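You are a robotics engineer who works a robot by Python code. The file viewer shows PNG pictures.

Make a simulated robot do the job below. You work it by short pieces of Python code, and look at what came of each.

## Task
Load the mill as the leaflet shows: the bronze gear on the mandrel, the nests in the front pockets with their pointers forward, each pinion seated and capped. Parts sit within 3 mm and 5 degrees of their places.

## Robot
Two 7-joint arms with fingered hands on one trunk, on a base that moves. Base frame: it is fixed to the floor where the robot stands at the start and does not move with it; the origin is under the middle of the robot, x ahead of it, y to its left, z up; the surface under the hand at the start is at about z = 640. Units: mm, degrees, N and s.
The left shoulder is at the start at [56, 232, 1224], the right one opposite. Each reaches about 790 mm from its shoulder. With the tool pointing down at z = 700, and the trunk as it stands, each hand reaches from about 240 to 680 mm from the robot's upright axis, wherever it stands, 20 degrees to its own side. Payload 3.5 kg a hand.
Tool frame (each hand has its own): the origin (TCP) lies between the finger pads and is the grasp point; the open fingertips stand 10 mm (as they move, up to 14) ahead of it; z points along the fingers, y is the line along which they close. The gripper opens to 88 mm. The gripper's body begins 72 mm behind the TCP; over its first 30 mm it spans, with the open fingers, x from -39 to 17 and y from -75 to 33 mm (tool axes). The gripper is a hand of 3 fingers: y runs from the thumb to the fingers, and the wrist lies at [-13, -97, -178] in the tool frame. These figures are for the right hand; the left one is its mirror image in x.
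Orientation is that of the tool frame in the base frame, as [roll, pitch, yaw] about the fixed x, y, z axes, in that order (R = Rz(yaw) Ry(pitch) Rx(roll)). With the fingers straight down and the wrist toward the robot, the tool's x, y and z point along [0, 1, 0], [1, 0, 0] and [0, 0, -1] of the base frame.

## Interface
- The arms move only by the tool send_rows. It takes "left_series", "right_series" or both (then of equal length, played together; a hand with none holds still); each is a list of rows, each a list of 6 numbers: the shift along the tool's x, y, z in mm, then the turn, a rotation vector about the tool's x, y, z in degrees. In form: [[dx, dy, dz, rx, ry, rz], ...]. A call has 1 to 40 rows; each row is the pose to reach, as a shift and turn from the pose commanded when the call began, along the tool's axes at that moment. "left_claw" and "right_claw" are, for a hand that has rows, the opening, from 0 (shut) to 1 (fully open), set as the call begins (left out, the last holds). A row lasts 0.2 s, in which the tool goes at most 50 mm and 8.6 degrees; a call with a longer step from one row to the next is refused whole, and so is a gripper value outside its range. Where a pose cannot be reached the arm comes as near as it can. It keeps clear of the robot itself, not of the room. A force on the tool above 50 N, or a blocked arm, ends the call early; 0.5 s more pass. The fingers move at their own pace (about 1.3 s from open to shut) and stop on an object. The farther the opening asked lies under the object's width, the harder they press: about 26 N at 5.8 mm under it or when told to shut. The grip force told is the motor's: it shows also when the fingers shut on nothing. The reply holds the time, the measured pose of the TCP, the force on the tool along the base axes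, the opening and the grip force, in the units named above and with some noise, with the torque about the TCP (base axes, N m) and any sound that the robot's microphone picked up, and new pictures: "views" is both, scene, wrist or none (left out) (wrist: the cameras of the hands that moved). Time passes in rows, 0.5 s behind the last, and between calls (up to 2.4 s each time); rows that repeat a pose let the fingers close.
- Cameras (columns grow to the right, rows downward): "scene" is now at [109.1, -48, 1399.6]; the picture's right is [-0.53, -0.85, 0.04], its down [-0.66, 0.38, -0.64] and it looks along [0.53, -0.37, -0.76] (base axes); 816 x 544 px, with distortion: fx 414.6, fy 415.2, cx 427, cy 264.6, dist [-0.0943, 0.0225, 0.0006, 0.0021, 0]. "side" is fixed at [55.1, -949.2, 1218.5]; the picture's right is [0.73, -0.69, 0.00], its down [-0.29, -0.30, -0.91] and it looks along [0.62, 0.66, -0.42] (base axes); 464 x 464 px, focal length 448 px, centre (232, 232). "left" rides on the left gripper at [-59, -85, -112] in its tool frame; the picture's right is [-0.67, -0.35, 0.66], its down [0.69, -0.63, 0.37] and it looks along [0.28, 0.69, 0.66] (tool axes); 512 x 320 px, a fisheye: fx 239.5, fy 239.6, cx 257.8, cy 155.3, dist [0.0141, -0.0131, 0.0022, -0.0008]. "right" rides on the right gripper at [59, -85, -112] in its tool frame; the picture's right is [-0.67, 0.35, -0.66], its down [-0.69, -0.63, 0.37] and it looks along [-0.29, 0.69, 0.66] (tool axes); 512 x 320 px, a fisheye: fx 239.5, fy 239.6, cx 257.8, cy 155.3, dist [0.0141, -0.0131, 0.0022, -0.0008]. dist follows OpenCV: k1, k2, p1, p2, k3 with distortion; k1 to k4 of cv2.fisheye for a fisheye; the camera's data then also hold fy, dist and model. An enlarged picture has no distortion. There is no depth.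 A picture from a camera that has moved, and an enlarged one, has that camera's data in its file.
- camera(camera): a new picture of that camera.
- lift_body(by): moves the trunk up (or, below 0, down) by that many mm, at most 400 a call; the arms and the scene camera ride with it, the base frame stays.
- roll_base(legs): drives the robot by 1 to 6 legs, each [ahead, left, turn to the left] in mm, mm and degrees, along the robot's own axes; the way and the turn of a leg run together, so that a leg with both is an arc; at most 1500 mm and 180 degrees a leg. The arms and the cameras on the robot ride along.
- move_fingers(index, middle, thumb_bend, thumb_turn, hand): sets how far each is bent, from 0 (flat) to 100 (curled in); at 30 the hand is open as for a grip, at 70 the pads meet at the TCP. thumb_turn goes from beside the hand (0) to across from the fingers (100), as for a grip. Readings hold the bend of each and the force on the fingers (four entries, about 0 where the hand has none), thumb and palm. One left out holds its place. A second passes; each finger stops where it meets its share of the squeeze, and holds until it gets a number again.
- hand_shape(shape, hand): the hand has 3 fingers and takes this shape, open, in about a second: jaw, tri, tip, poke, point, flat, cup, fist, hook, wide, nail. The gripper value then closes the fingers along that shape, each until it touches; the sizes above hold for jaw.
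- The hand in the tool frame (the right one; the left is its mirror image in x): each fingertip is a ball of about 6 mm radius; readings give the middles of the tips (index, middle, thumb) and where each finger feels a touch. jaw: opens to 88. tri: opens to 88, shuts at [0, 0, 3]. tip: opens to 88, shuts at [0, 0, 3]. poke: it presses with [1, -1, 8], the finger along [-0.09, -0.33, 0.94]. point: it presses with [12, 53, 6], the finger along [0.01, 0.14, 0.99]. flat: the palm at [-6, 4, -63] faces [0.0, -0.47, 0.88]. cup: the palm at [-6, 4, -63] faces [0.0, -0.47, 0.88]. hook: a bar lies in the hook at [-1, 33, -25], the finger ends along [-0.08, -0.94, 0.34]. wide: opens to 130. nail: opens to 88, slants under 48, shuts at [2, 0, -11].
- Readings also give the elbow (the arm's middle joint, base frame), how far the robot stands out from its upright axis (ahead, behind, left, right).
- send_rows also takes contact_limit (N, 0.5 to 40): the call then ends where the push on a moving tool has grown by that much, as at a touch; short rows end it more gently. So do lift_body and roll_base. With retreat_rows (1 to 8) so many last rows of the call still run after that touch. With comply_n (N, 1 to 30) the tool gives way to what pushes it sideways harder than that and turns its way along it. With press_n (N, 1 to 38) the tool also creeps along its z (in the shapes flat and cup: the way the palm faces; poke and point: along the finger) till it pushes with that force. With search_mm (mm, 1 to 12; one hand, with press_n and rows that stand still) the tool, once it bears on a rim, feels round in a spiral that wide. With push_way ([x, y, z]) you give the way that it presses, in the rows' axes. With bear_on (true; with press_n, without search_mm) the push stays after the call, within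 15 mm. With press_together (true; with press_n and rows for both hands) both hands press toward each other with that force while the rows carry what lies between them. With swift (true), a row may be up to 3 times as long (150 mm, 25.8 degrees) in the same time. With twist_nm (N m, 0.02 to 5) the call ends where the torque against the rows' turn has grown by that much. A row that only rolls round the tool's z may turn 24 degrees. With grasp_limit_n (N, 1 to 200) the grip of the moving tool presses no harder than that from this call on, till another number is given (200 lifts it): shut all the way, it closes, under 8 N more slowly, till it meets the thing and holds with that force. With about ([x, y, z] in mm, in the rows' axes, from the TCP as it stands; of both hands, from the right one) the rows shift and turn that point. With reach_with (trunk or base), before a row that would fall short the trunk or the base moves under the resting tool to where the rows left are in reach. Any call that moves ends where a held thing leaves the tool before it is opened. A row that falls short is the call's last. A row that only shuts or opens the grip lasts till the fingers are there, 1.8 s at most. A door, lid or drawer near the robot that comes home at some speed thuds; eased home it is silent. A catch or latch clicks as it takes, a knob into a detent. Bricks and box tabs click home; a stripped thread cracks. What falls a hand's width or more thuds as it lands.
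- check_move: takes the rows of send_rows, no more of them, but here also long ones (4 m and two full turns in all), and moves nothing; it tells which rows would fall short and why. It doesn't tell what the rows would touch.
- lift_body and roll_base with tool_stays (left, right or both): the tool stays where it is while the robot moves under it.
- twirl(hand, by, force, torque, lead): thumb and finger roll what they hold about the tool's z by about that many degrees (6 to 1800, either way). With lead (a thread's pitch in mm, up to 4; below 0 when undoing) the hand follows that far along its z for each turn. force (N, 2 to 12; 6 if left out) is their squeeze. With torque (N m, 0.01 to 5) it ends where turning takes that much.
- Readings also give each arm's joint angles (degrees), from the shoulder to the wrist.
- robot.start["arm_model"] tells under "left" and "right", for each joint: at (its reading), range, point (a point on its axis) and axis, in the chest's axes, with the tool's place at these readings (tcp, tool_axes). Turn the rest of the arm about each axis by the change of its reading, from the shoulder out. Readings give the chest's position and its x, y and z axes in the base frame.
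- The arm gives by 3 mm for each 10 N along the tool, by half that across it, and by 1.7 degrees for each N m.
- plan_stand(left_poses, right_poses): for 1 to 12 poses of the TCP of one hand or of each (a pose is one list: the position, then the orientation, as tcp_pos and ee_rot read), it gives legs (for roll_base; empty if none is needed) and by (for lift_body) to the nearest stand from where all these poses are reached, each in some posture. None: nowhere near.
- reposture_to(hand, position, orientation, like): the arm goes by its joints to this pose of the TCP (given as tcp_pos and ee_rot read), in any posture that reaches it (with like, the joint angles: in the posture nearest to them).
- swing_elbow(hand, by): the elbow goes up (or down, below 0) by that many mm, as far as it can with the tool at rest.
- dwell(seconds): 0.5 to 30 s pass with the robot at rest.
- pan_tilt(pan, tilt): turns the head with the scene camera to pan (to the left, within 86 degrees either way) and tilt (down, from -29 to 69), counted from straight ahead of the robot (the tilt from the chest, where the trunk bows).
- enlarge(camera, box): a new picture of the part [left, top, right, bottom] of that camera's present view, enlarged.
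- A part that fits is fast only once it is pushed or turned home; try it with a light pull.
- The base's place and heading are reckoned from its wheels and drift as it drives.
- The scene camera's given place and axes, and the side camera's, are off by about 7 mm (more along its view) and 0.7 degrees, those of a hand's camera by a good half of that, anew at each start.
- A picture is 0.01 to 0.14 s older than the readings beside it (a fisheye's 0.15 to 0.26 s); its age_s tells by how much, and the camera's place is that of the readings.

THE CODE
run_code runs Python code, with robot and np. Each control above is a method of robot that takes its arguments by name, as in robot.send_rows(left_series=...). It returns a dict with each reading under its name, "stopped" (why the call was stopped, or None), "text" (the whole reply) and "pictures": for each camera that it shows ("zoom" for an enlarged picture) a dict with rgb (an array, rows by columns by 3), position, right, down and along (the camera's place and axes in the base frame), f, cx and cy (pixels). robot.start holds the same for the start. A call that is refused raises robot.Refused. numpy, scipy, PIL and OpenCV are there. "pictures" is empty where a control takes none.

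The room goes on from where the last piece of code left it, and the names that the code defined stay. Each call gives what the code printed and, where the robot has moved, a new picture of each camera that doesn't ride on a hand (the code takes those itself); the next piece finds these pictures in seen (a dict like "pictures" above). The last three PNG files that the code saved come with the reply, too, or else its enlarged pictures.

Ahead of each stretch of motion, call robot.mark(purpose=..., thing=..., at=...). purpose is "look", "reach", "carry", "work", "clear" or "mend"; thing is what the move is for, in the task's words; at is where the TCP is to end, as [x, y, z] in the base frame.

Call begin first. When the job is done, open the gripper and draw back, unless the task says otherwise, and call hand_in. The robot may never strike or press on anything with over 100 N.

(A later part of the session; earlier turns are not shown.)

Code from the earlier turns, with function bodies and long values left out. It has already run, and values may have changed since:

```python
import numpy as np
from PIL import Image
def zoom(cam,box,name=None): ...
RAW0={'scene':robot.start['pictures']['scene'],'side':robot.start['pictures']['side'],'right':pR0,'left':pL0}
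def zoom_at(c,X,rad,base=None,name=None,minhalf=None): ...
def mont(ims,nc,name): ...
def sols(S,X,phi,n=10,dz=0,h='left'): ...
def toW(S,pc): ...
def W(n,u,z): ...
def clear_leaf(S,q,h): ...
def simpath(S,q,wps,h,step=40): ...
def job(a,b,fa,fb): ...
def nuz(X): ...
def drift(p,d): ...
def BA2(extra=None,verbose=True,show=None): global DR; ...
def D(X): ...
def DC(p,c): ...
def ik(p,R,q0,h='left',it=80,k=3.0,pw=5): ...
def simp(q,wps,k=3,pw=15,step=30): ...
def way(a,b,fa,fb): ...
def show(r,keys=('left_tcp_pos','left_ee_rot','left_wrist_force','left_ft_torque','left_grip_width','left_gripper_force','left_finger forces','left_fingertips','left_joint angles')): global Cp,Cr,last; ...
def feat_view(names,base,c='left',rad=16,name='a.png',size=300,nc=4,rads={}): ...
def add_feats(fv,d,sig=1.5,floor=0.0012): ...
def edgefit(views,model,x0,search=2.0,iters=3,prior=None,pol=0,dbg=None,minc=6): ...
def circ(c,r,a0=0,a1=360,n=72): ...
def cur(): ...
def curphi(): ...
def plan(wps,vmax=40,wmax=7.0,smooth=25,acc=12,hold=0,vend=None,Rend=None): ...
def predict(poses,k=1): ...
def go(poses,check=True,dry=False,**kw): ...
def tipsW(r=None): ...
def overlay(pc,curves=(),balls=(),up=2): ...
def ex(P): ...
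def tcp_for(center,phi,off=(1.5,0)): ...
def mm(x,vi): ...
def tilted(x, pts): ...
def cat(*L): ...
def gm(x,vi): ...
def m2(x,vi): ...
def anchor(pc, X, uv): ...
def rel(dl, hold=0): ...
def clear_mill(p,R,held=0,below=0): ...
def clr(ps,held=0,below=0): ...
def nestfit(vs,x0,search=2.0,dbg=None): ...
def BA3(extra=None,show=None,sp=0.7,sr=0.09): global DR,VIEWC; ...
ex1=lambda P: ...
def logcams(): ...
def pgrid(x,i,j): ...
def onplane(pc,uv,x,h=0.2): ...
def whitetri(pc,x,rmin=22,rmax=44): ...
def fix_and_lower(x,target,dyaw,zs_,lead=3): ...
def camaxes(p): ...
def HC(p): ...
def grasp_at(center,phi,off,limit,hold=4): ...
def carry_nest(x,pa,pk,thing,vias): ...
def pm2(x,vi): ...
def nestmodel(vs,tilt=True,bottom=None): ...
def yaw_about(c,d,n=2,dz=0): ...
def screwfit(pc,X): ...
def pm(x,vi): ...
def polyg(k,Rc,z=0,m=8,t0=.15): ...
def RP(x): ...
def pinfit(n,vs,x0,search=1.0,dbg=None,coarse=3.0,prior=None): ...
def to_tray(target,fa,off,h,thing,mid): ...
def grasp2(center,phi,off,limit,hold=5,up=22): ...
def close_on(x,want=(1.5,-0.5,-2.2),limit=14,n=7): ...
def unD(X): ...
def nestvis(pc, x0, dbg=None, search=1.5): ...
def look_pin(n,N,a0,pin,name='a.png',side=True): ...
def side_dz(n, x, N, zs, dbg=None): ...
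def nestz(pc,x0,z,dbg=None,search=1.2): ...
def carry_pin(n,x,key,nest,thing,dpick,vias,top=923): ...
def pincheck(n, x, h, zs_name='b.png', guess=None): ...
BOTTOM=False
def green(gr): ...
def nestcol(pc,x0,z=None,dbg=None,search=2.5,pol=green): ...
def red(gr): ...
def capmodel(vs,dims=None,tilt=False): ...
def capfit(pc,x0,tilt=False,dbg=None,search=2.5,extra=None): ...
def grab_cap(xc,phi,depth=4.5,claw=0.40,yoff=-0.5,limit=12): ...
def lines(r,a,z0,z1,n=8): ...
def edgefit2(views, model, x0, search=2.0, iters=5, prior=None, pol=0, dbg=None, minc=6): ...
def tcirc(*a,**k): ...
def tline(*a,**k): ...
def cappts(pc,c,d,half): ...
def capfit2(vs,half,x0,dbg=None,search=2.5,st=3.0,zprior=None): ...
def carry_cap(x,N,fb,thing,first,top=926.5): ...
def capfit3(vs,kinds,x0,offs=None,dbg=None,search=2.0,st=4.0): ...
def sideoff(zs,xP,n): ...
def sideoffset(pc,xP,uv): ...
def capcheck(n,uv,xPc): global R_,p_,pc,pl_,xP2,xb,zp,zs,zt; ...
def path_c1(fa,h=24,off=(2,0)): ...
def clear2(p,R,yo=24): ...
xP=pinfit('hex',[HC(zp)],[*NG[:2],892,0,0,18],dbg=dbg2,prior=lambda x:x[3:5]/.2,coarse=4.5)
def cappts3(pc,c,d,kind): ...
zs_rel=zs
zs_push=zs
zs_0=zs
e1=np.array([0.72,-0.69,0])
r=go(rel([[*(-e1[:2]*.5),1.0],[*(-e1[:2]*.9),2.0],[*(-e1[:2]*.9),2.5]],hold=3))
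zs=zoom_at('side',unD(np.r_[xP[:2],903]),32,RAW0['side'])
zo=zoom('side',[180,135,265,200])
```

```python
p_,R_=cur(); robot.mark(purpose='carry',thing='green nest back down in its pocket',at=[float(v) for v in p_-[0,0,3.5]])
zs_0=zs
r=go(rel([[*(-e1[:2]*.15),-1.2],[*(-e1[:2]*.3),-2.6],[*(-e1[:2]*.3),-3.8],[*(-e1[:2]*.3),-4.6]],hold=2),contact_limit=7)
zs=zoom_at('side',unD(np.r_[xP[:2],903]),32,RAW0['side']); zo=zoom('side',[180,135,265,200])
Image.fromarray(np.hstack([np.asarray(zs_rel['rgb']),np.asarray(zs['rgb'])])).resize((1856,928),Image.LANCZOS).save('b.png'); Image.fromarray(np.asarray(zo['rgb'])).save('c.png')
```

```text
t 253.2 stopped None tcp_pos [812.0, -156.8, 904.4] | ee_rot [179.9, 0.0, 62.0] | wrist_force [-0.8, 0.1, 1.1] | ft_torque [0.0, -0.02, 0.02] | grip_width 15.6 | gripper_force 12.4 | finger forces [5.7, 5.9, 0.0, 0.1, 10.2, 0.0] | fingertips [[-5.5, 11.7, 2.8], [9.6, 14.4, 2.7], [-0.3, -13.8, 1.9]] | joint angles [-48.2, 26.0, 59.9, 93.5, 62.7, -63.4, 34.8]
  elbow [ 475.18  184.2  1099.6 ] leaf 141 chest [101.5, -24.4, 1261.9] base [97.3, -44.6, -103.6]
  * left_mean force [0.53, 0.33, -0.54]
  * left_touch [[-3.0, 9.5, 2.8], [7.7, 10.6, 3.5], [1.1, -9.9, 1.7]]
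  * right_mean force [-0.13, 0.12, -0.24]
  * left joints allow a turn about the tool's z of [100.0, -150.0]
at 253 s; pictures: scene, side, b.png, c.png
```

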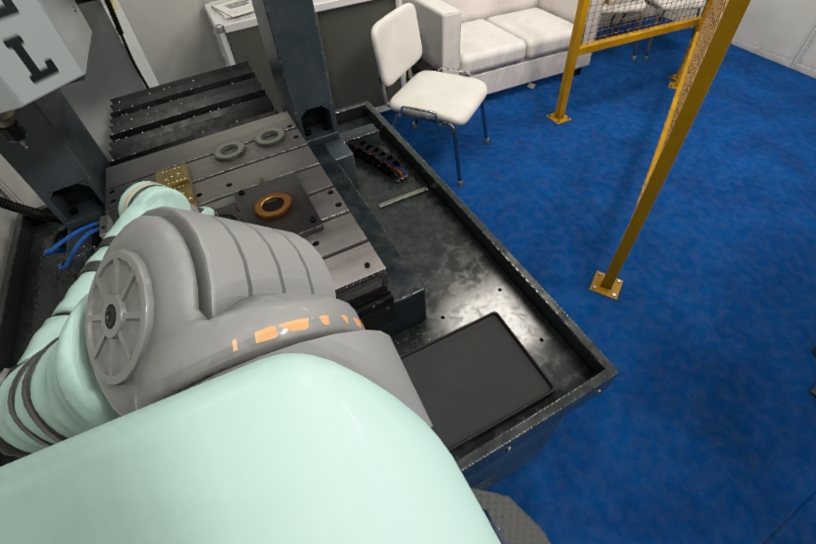

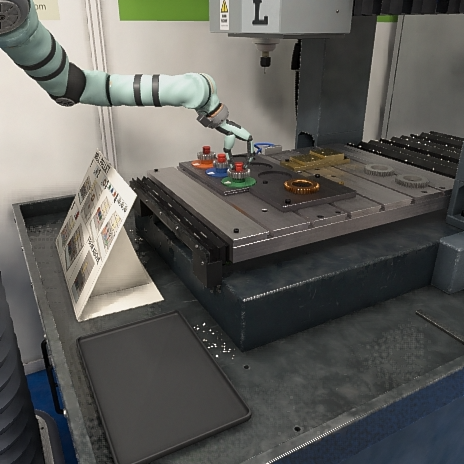

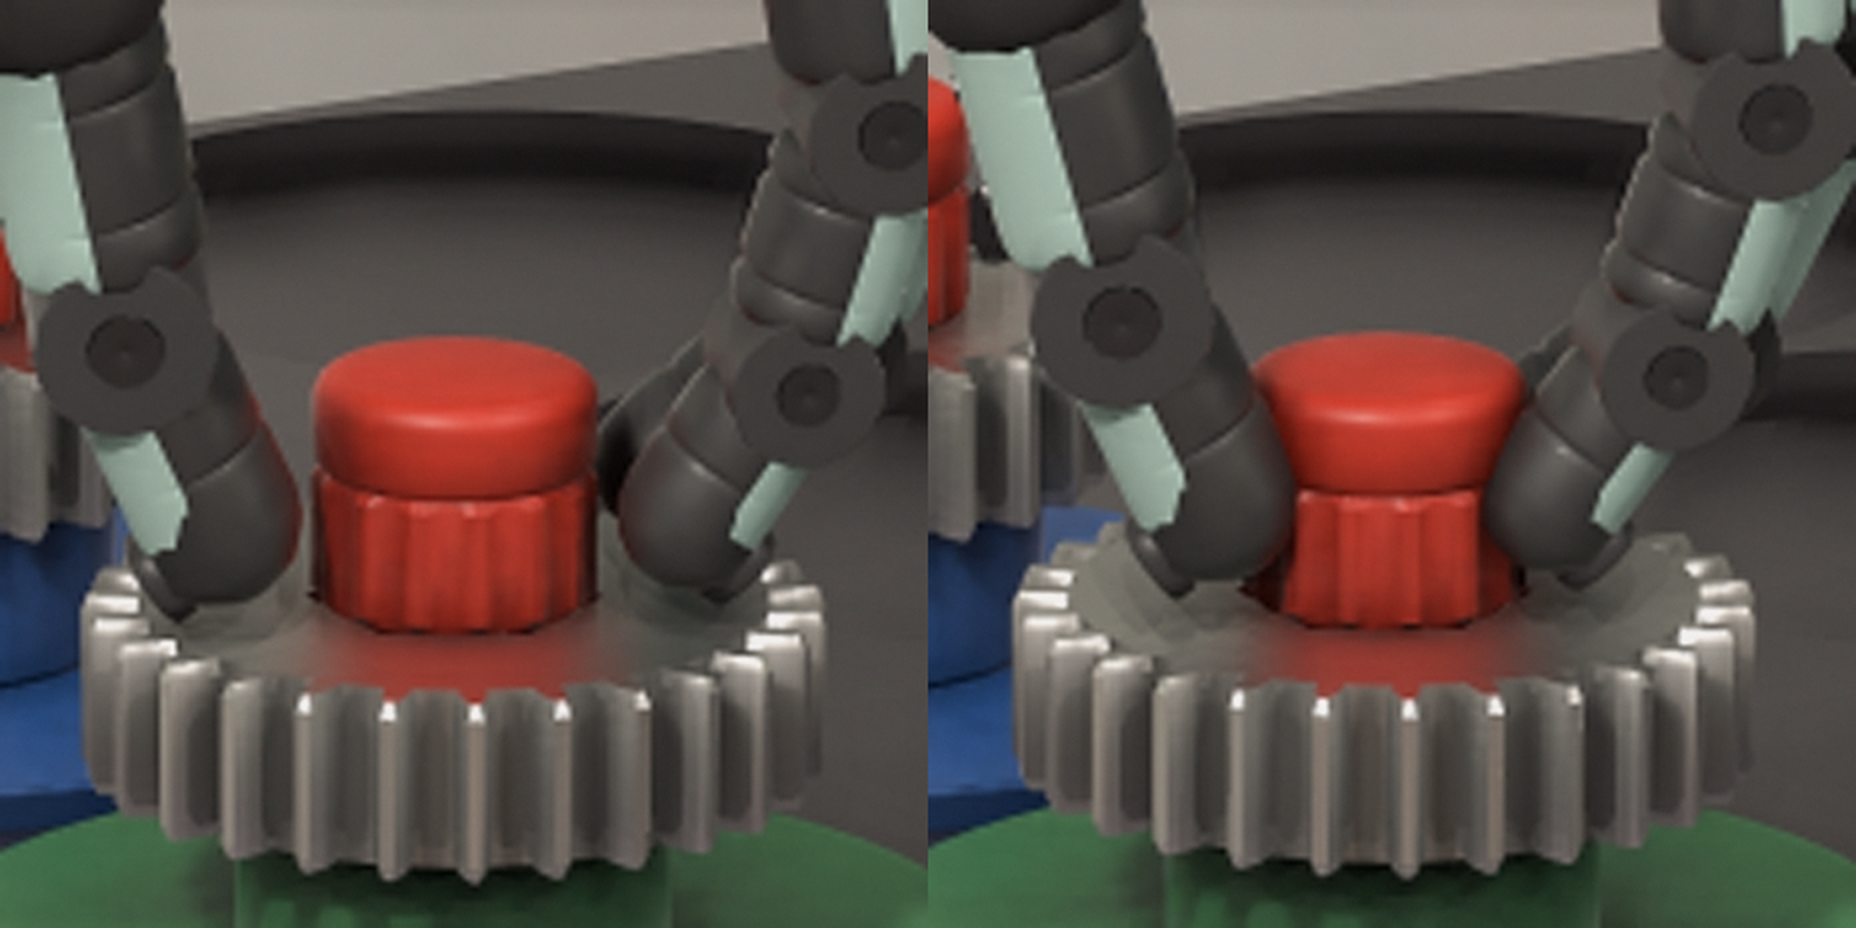

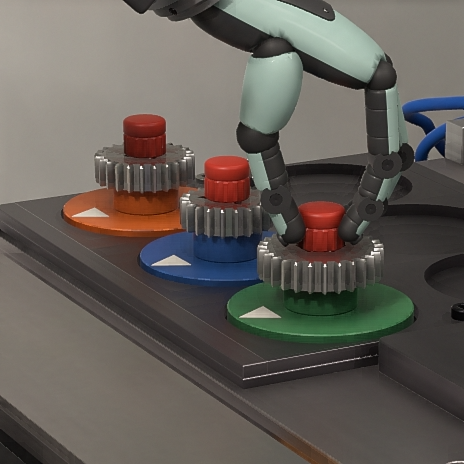

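```python
pl_=logcams(); p_,R_=cur()
zp=zoom_at('left',xP[:3],34,pl_); dbg2=[]
xP2=pinfit('hex',[HC(zp)],[815.2,-155.5,892.3,0,0,18.3],dbg=dbg2,prior=lambda x:x[3:5]/1.0,coarse=0)
xP2=pinfit('hex',[HC(zp)],[815.2,-155.5,891.3,0,0,18.3],dbg=dbg2,prior=lambda x:x[3:5]/1.0,coarse=2.5)
zn=zoom_at('left',xP2[:3]-[0,0,28],58,pl_); hn=HC(zn)
xn=np.r_[xP2[:2],xP2[2]-28.0,0,0]
print(whitetri(hn,xn), BOTTOM)
t=np.linspace(0,2*np.pi,120); circ=lambda R_,z:np.c_[xn[0]+R_*np.cos(t),xn[1]+R_*np.sin(t),z+0*t]
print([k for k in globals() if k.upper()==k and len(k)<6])
Image.fromarray(overlay(hn,[circ(42,xn[2])],up=2)).save('b.png'); mont(dbg2,2,'a.png')
```

```text
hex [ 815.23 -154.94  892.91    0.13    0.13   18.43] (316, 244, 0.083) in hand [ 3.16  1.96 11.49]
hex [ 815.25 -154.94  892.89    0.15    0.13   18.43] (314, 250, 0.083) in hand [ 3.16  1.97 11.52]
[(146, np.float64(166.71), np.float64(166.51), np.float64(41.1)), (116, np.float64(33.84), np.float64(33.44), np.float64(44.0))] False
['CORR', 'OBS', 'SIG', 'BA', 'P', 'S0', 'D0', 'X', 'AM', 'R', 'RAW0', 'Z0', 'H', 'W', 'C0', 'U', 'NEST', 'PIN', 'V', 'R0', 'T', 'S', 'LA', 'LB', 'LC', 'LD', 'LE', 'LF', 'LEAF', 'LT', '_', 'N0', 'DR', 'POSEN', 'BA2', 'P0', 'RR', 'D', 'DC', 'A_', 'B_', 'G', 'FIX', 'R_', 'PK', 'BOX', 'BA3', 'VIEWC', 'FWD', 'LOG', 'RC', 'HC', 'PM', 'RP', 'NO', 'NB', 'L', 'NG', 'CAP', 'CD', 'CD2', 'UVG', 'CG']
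at 253 s; pictures: b.png, a.png
```

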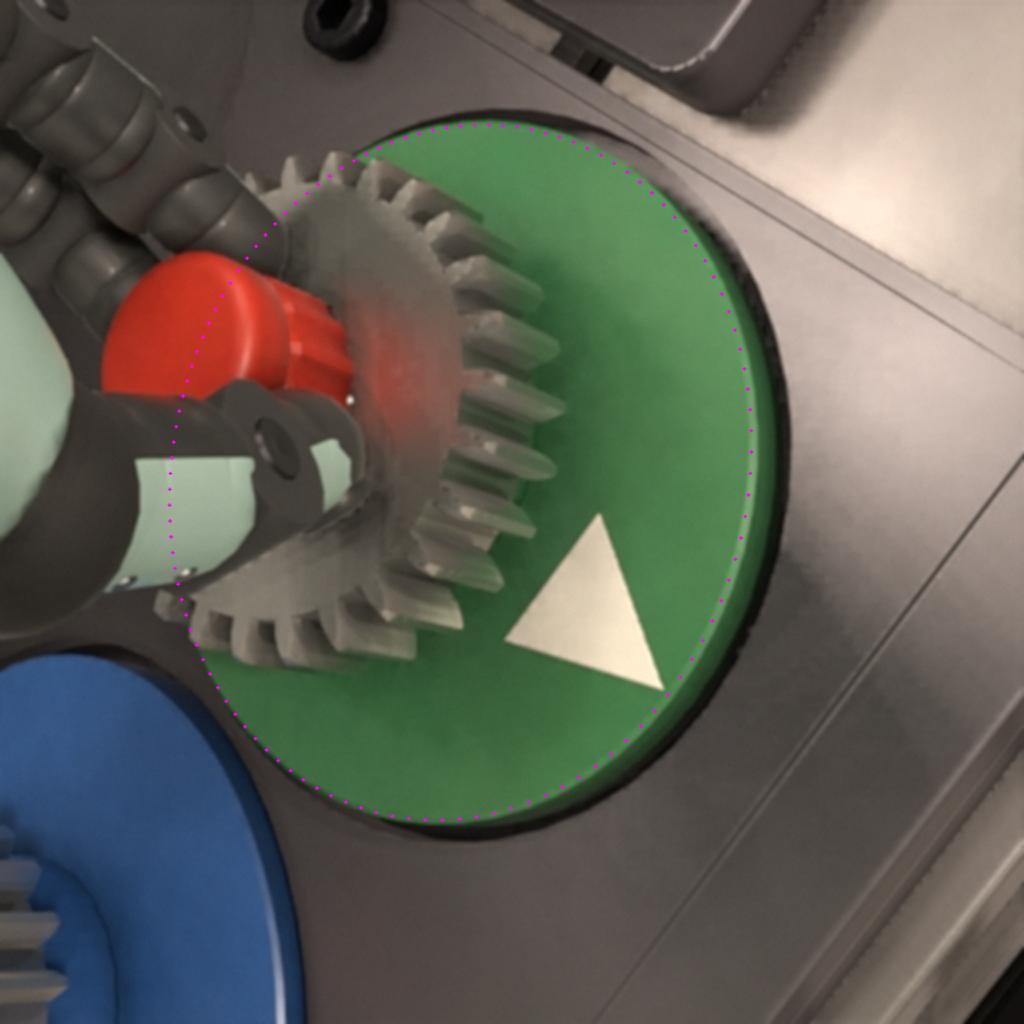

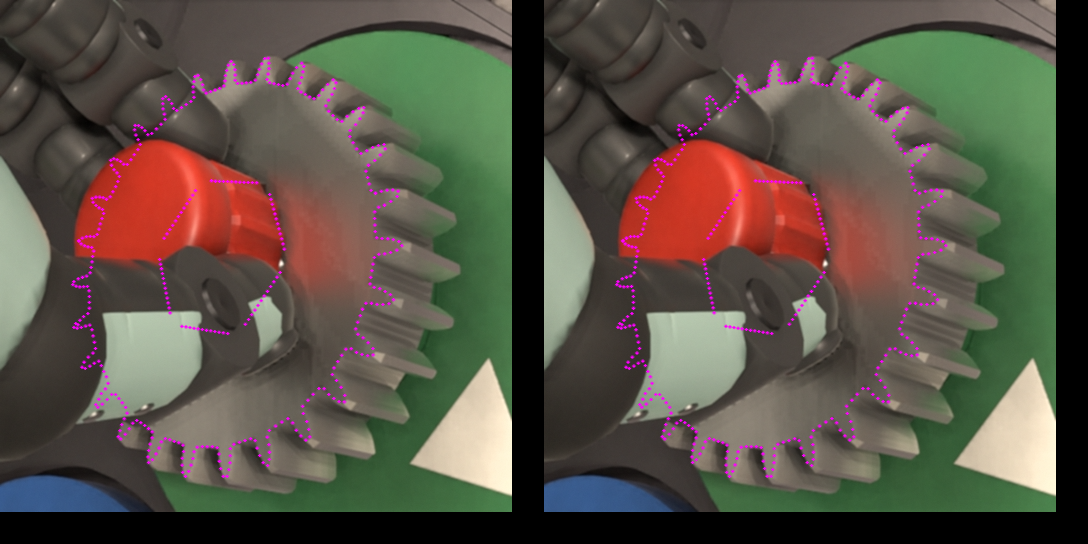

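```python
p_,R_=cur(); f0=curphi(); end=W(555,-290,885)
ps=plan([(p_+[0,0,45],f0),(W(700,-150,940),-33),(W(590,-270,915),-39),(end,-40)],smooth=17)
c=clr(ps); print(len(ps),predict(ps),c); assert c.min()>25
robot.mark(purpose='clear',thing='cap on the green nest',at=[float(v) for v in end])
r=robot.send_rows(left_series=[[0]*6],left_claw=0.45); show(r)
p_,R_=cur(); f0=curphi()
ps=plan([(p_+[0,0,45],f0),(W(700,-150,940),-33),(W(590,-270,915),-39),(end,-40)],smooth=17)
r=go(ps,left_claw=1.0)
zo=zoom('side',[180,135,265,200]); zg=zoom('side',[265,160,340,215]); zs=zoom_at('side',unD(np.r_[xP[:2],903]),32,RAW0['side'])
Image.fromarray(np.hstack([np.asarray(zs_rel['rgb']),np.asarray(zs['rgb'])])).save('b.png'); Image.fromarray(np.hstack([np.asarray(zo['rgb']),np.asarray(zg['rgb'])])).resize((1856,928),Image.LANCZOS).save('c.png')
now=robot.camera(camera='side')['pictures']['side']
Image.fromarray(np.hstack([np.asarray(RAW0['side']['rgb']),np.asarray(now['rgb'])])).resize((1856,928),Image.LANCZOS).save('a.png')
```

```text
16 pred err 0.0 margin 13 leaf 73 q [ -18.   17.   15.  128.   27. -108.   87.] elbow [437.  39. 984.] [35. 48. 60. 58. 56. 59. 68. 79. 74. 68. 65. 74. 79. 80. 82. 82.]
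t 254.6 stopped None tcp_pos [812.1, -156.9, 903.3] | ee_rot [179.9, 0.0, 62.0] | wrist_force [-0.6, -0.1, 0.5] | ft_torque [0.0, -0.03, -0.01] | grip_width 38.1 | gripper_force 0.0 | finger forces [0.1, 0.0, 0.0, 0.0, 0.1, 0.0] | fingertips [[-5.0, 25.1, 3.1], [9.3, 25.4, 2.7], [-0.5, -27.5, 2.6]] | joint angles [-48.1, 25.9, 59.9, 93.5, 62.6, -63.3, 34.8]
  elbow [ 475.47  182.93 1100.9 ] leaf 139 chest [102.4, -25.8, 1260.5] base [97.3, -44.6, -103.6]
  * left_mean force [0.44, 0.11, 0.44]
  * right_mean force [-0.06, -0.04, 0.27]
  * left joints allow a turn about the tool's z of [100.0, -150.0]
t 258.8 stopped None tcp_pos [476.9, -406.4, 884.2] | ee_rot [179.9, -0.1, 49.9] | wrist_force [0.8, -0.1, -0.4] | ft_torque [-0.02, 0.02, 0.04] | grip_width 82.5 | gripper_force 0.1 | finger forces [0.1, 0.1, 0.0, 0.0, 0.1, 0.1] | fingertips [[-5.4, 48.6, 1.8], [8.6, 49.6, 4.2], [0.6, -49.6, 0.9]] | joint angles [-19.1, 19.0, 14.2, 128.6, 28.7, -109.0, 89.1]
  elbow [448.85  42.53 992.5 ] leaf 72 chest [100.9, -27.2, 1260.8] base [97.3, -44.6, -103.6]
  * left joints allow a turn about the tool's z of [80.0, -160.0]
at 259 s; pictures: scene, side, b.png, c.png, a.png
```

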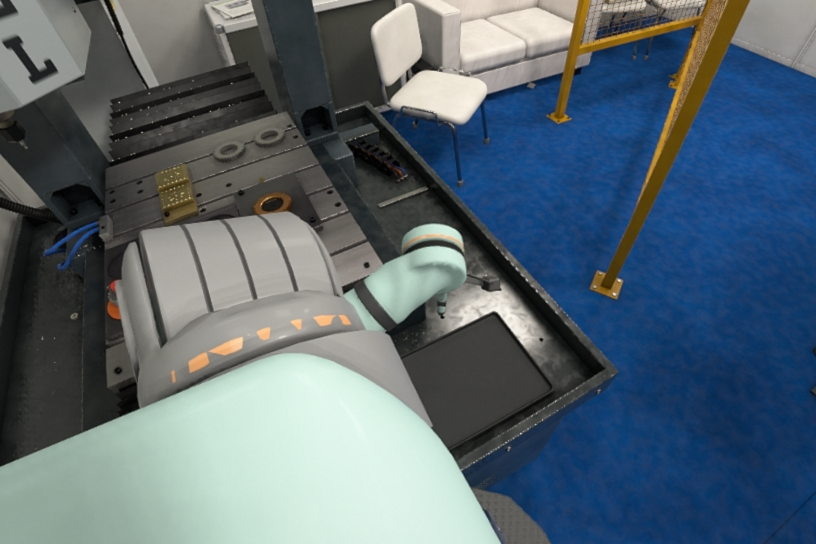

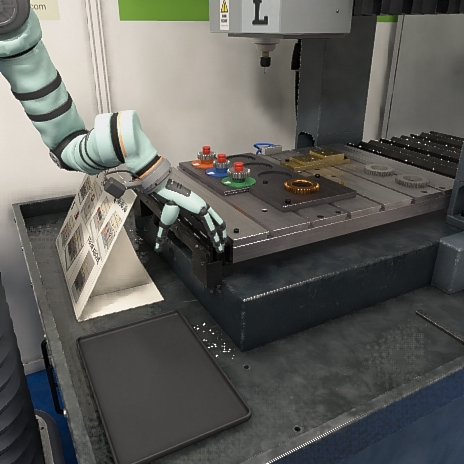

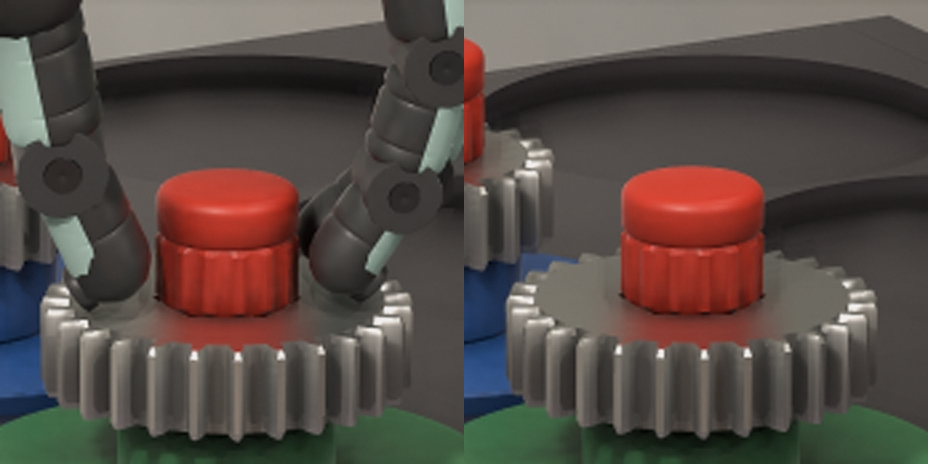

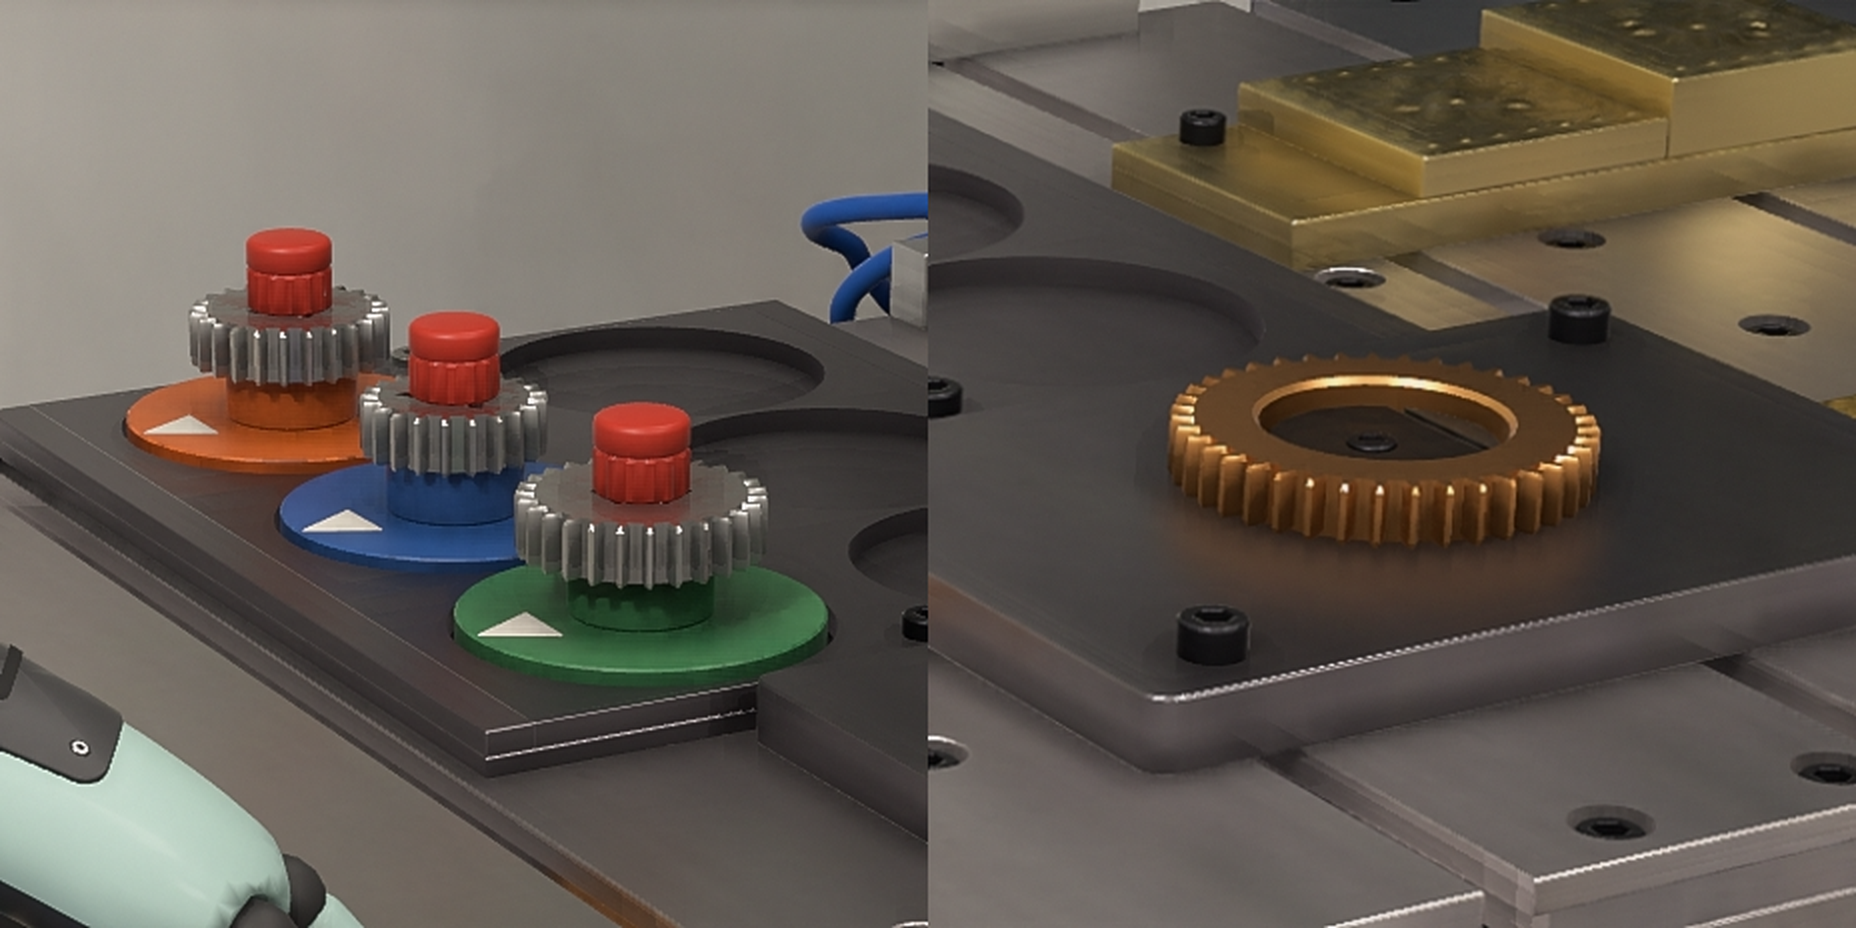

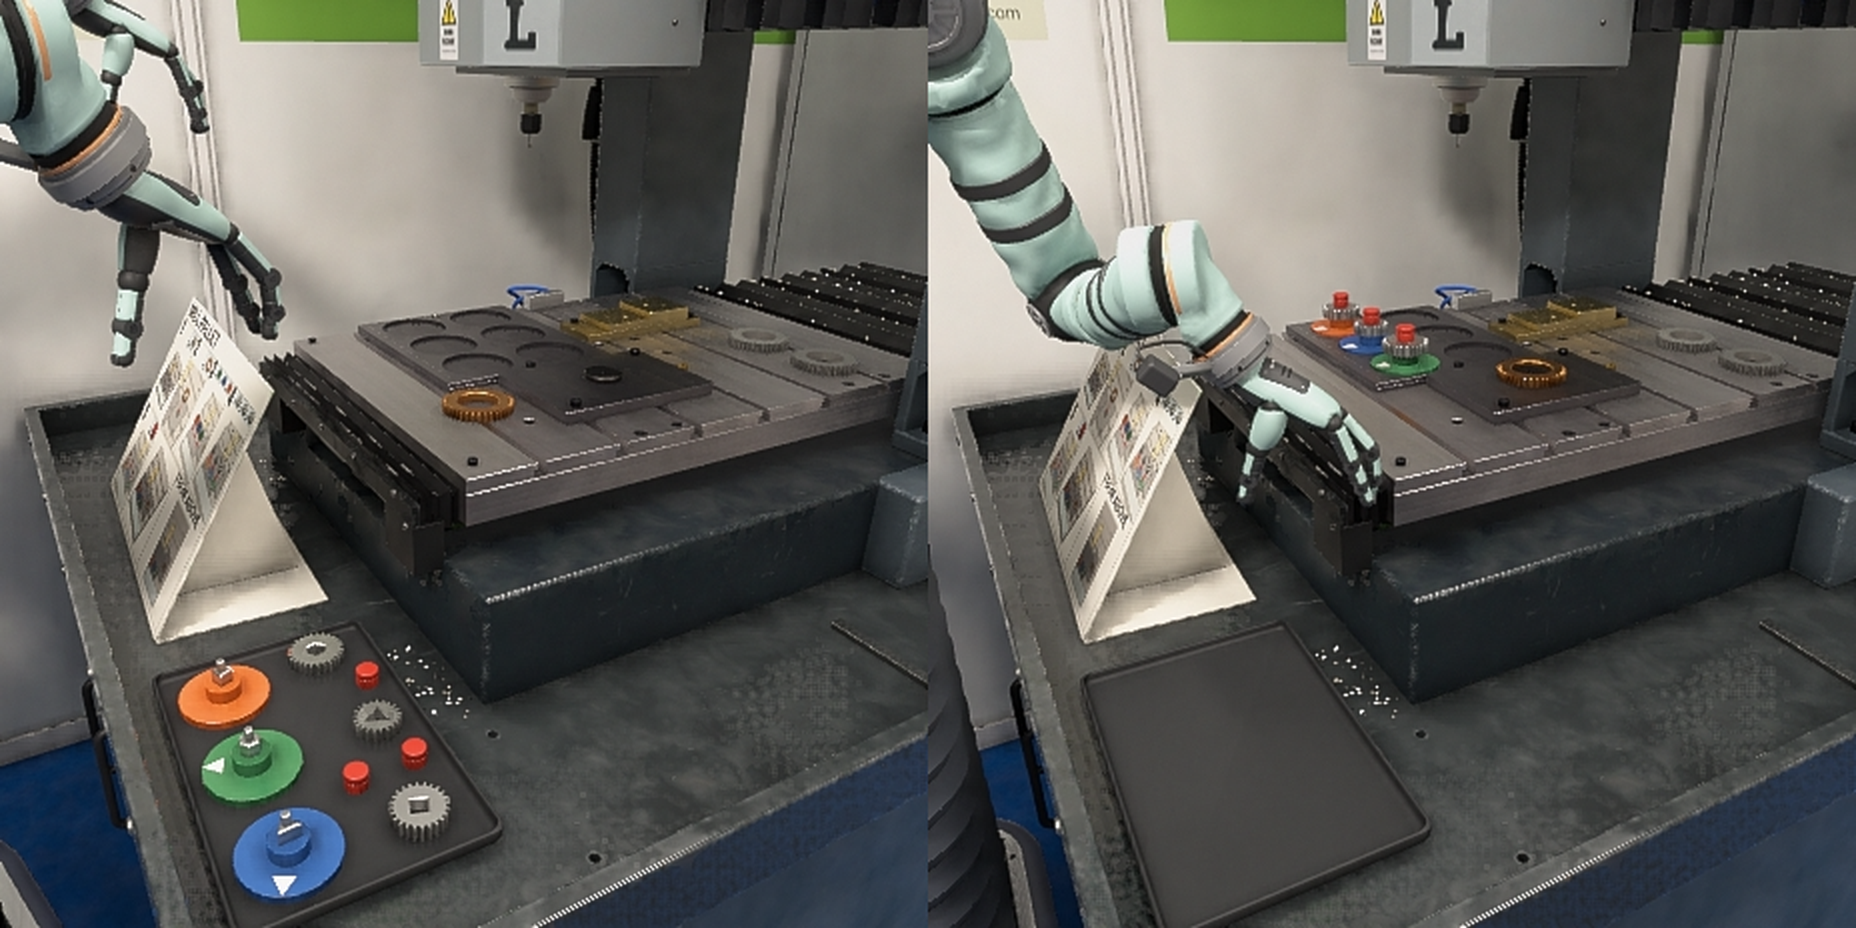

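Request:
hand_in()

```text
Handed in.
```

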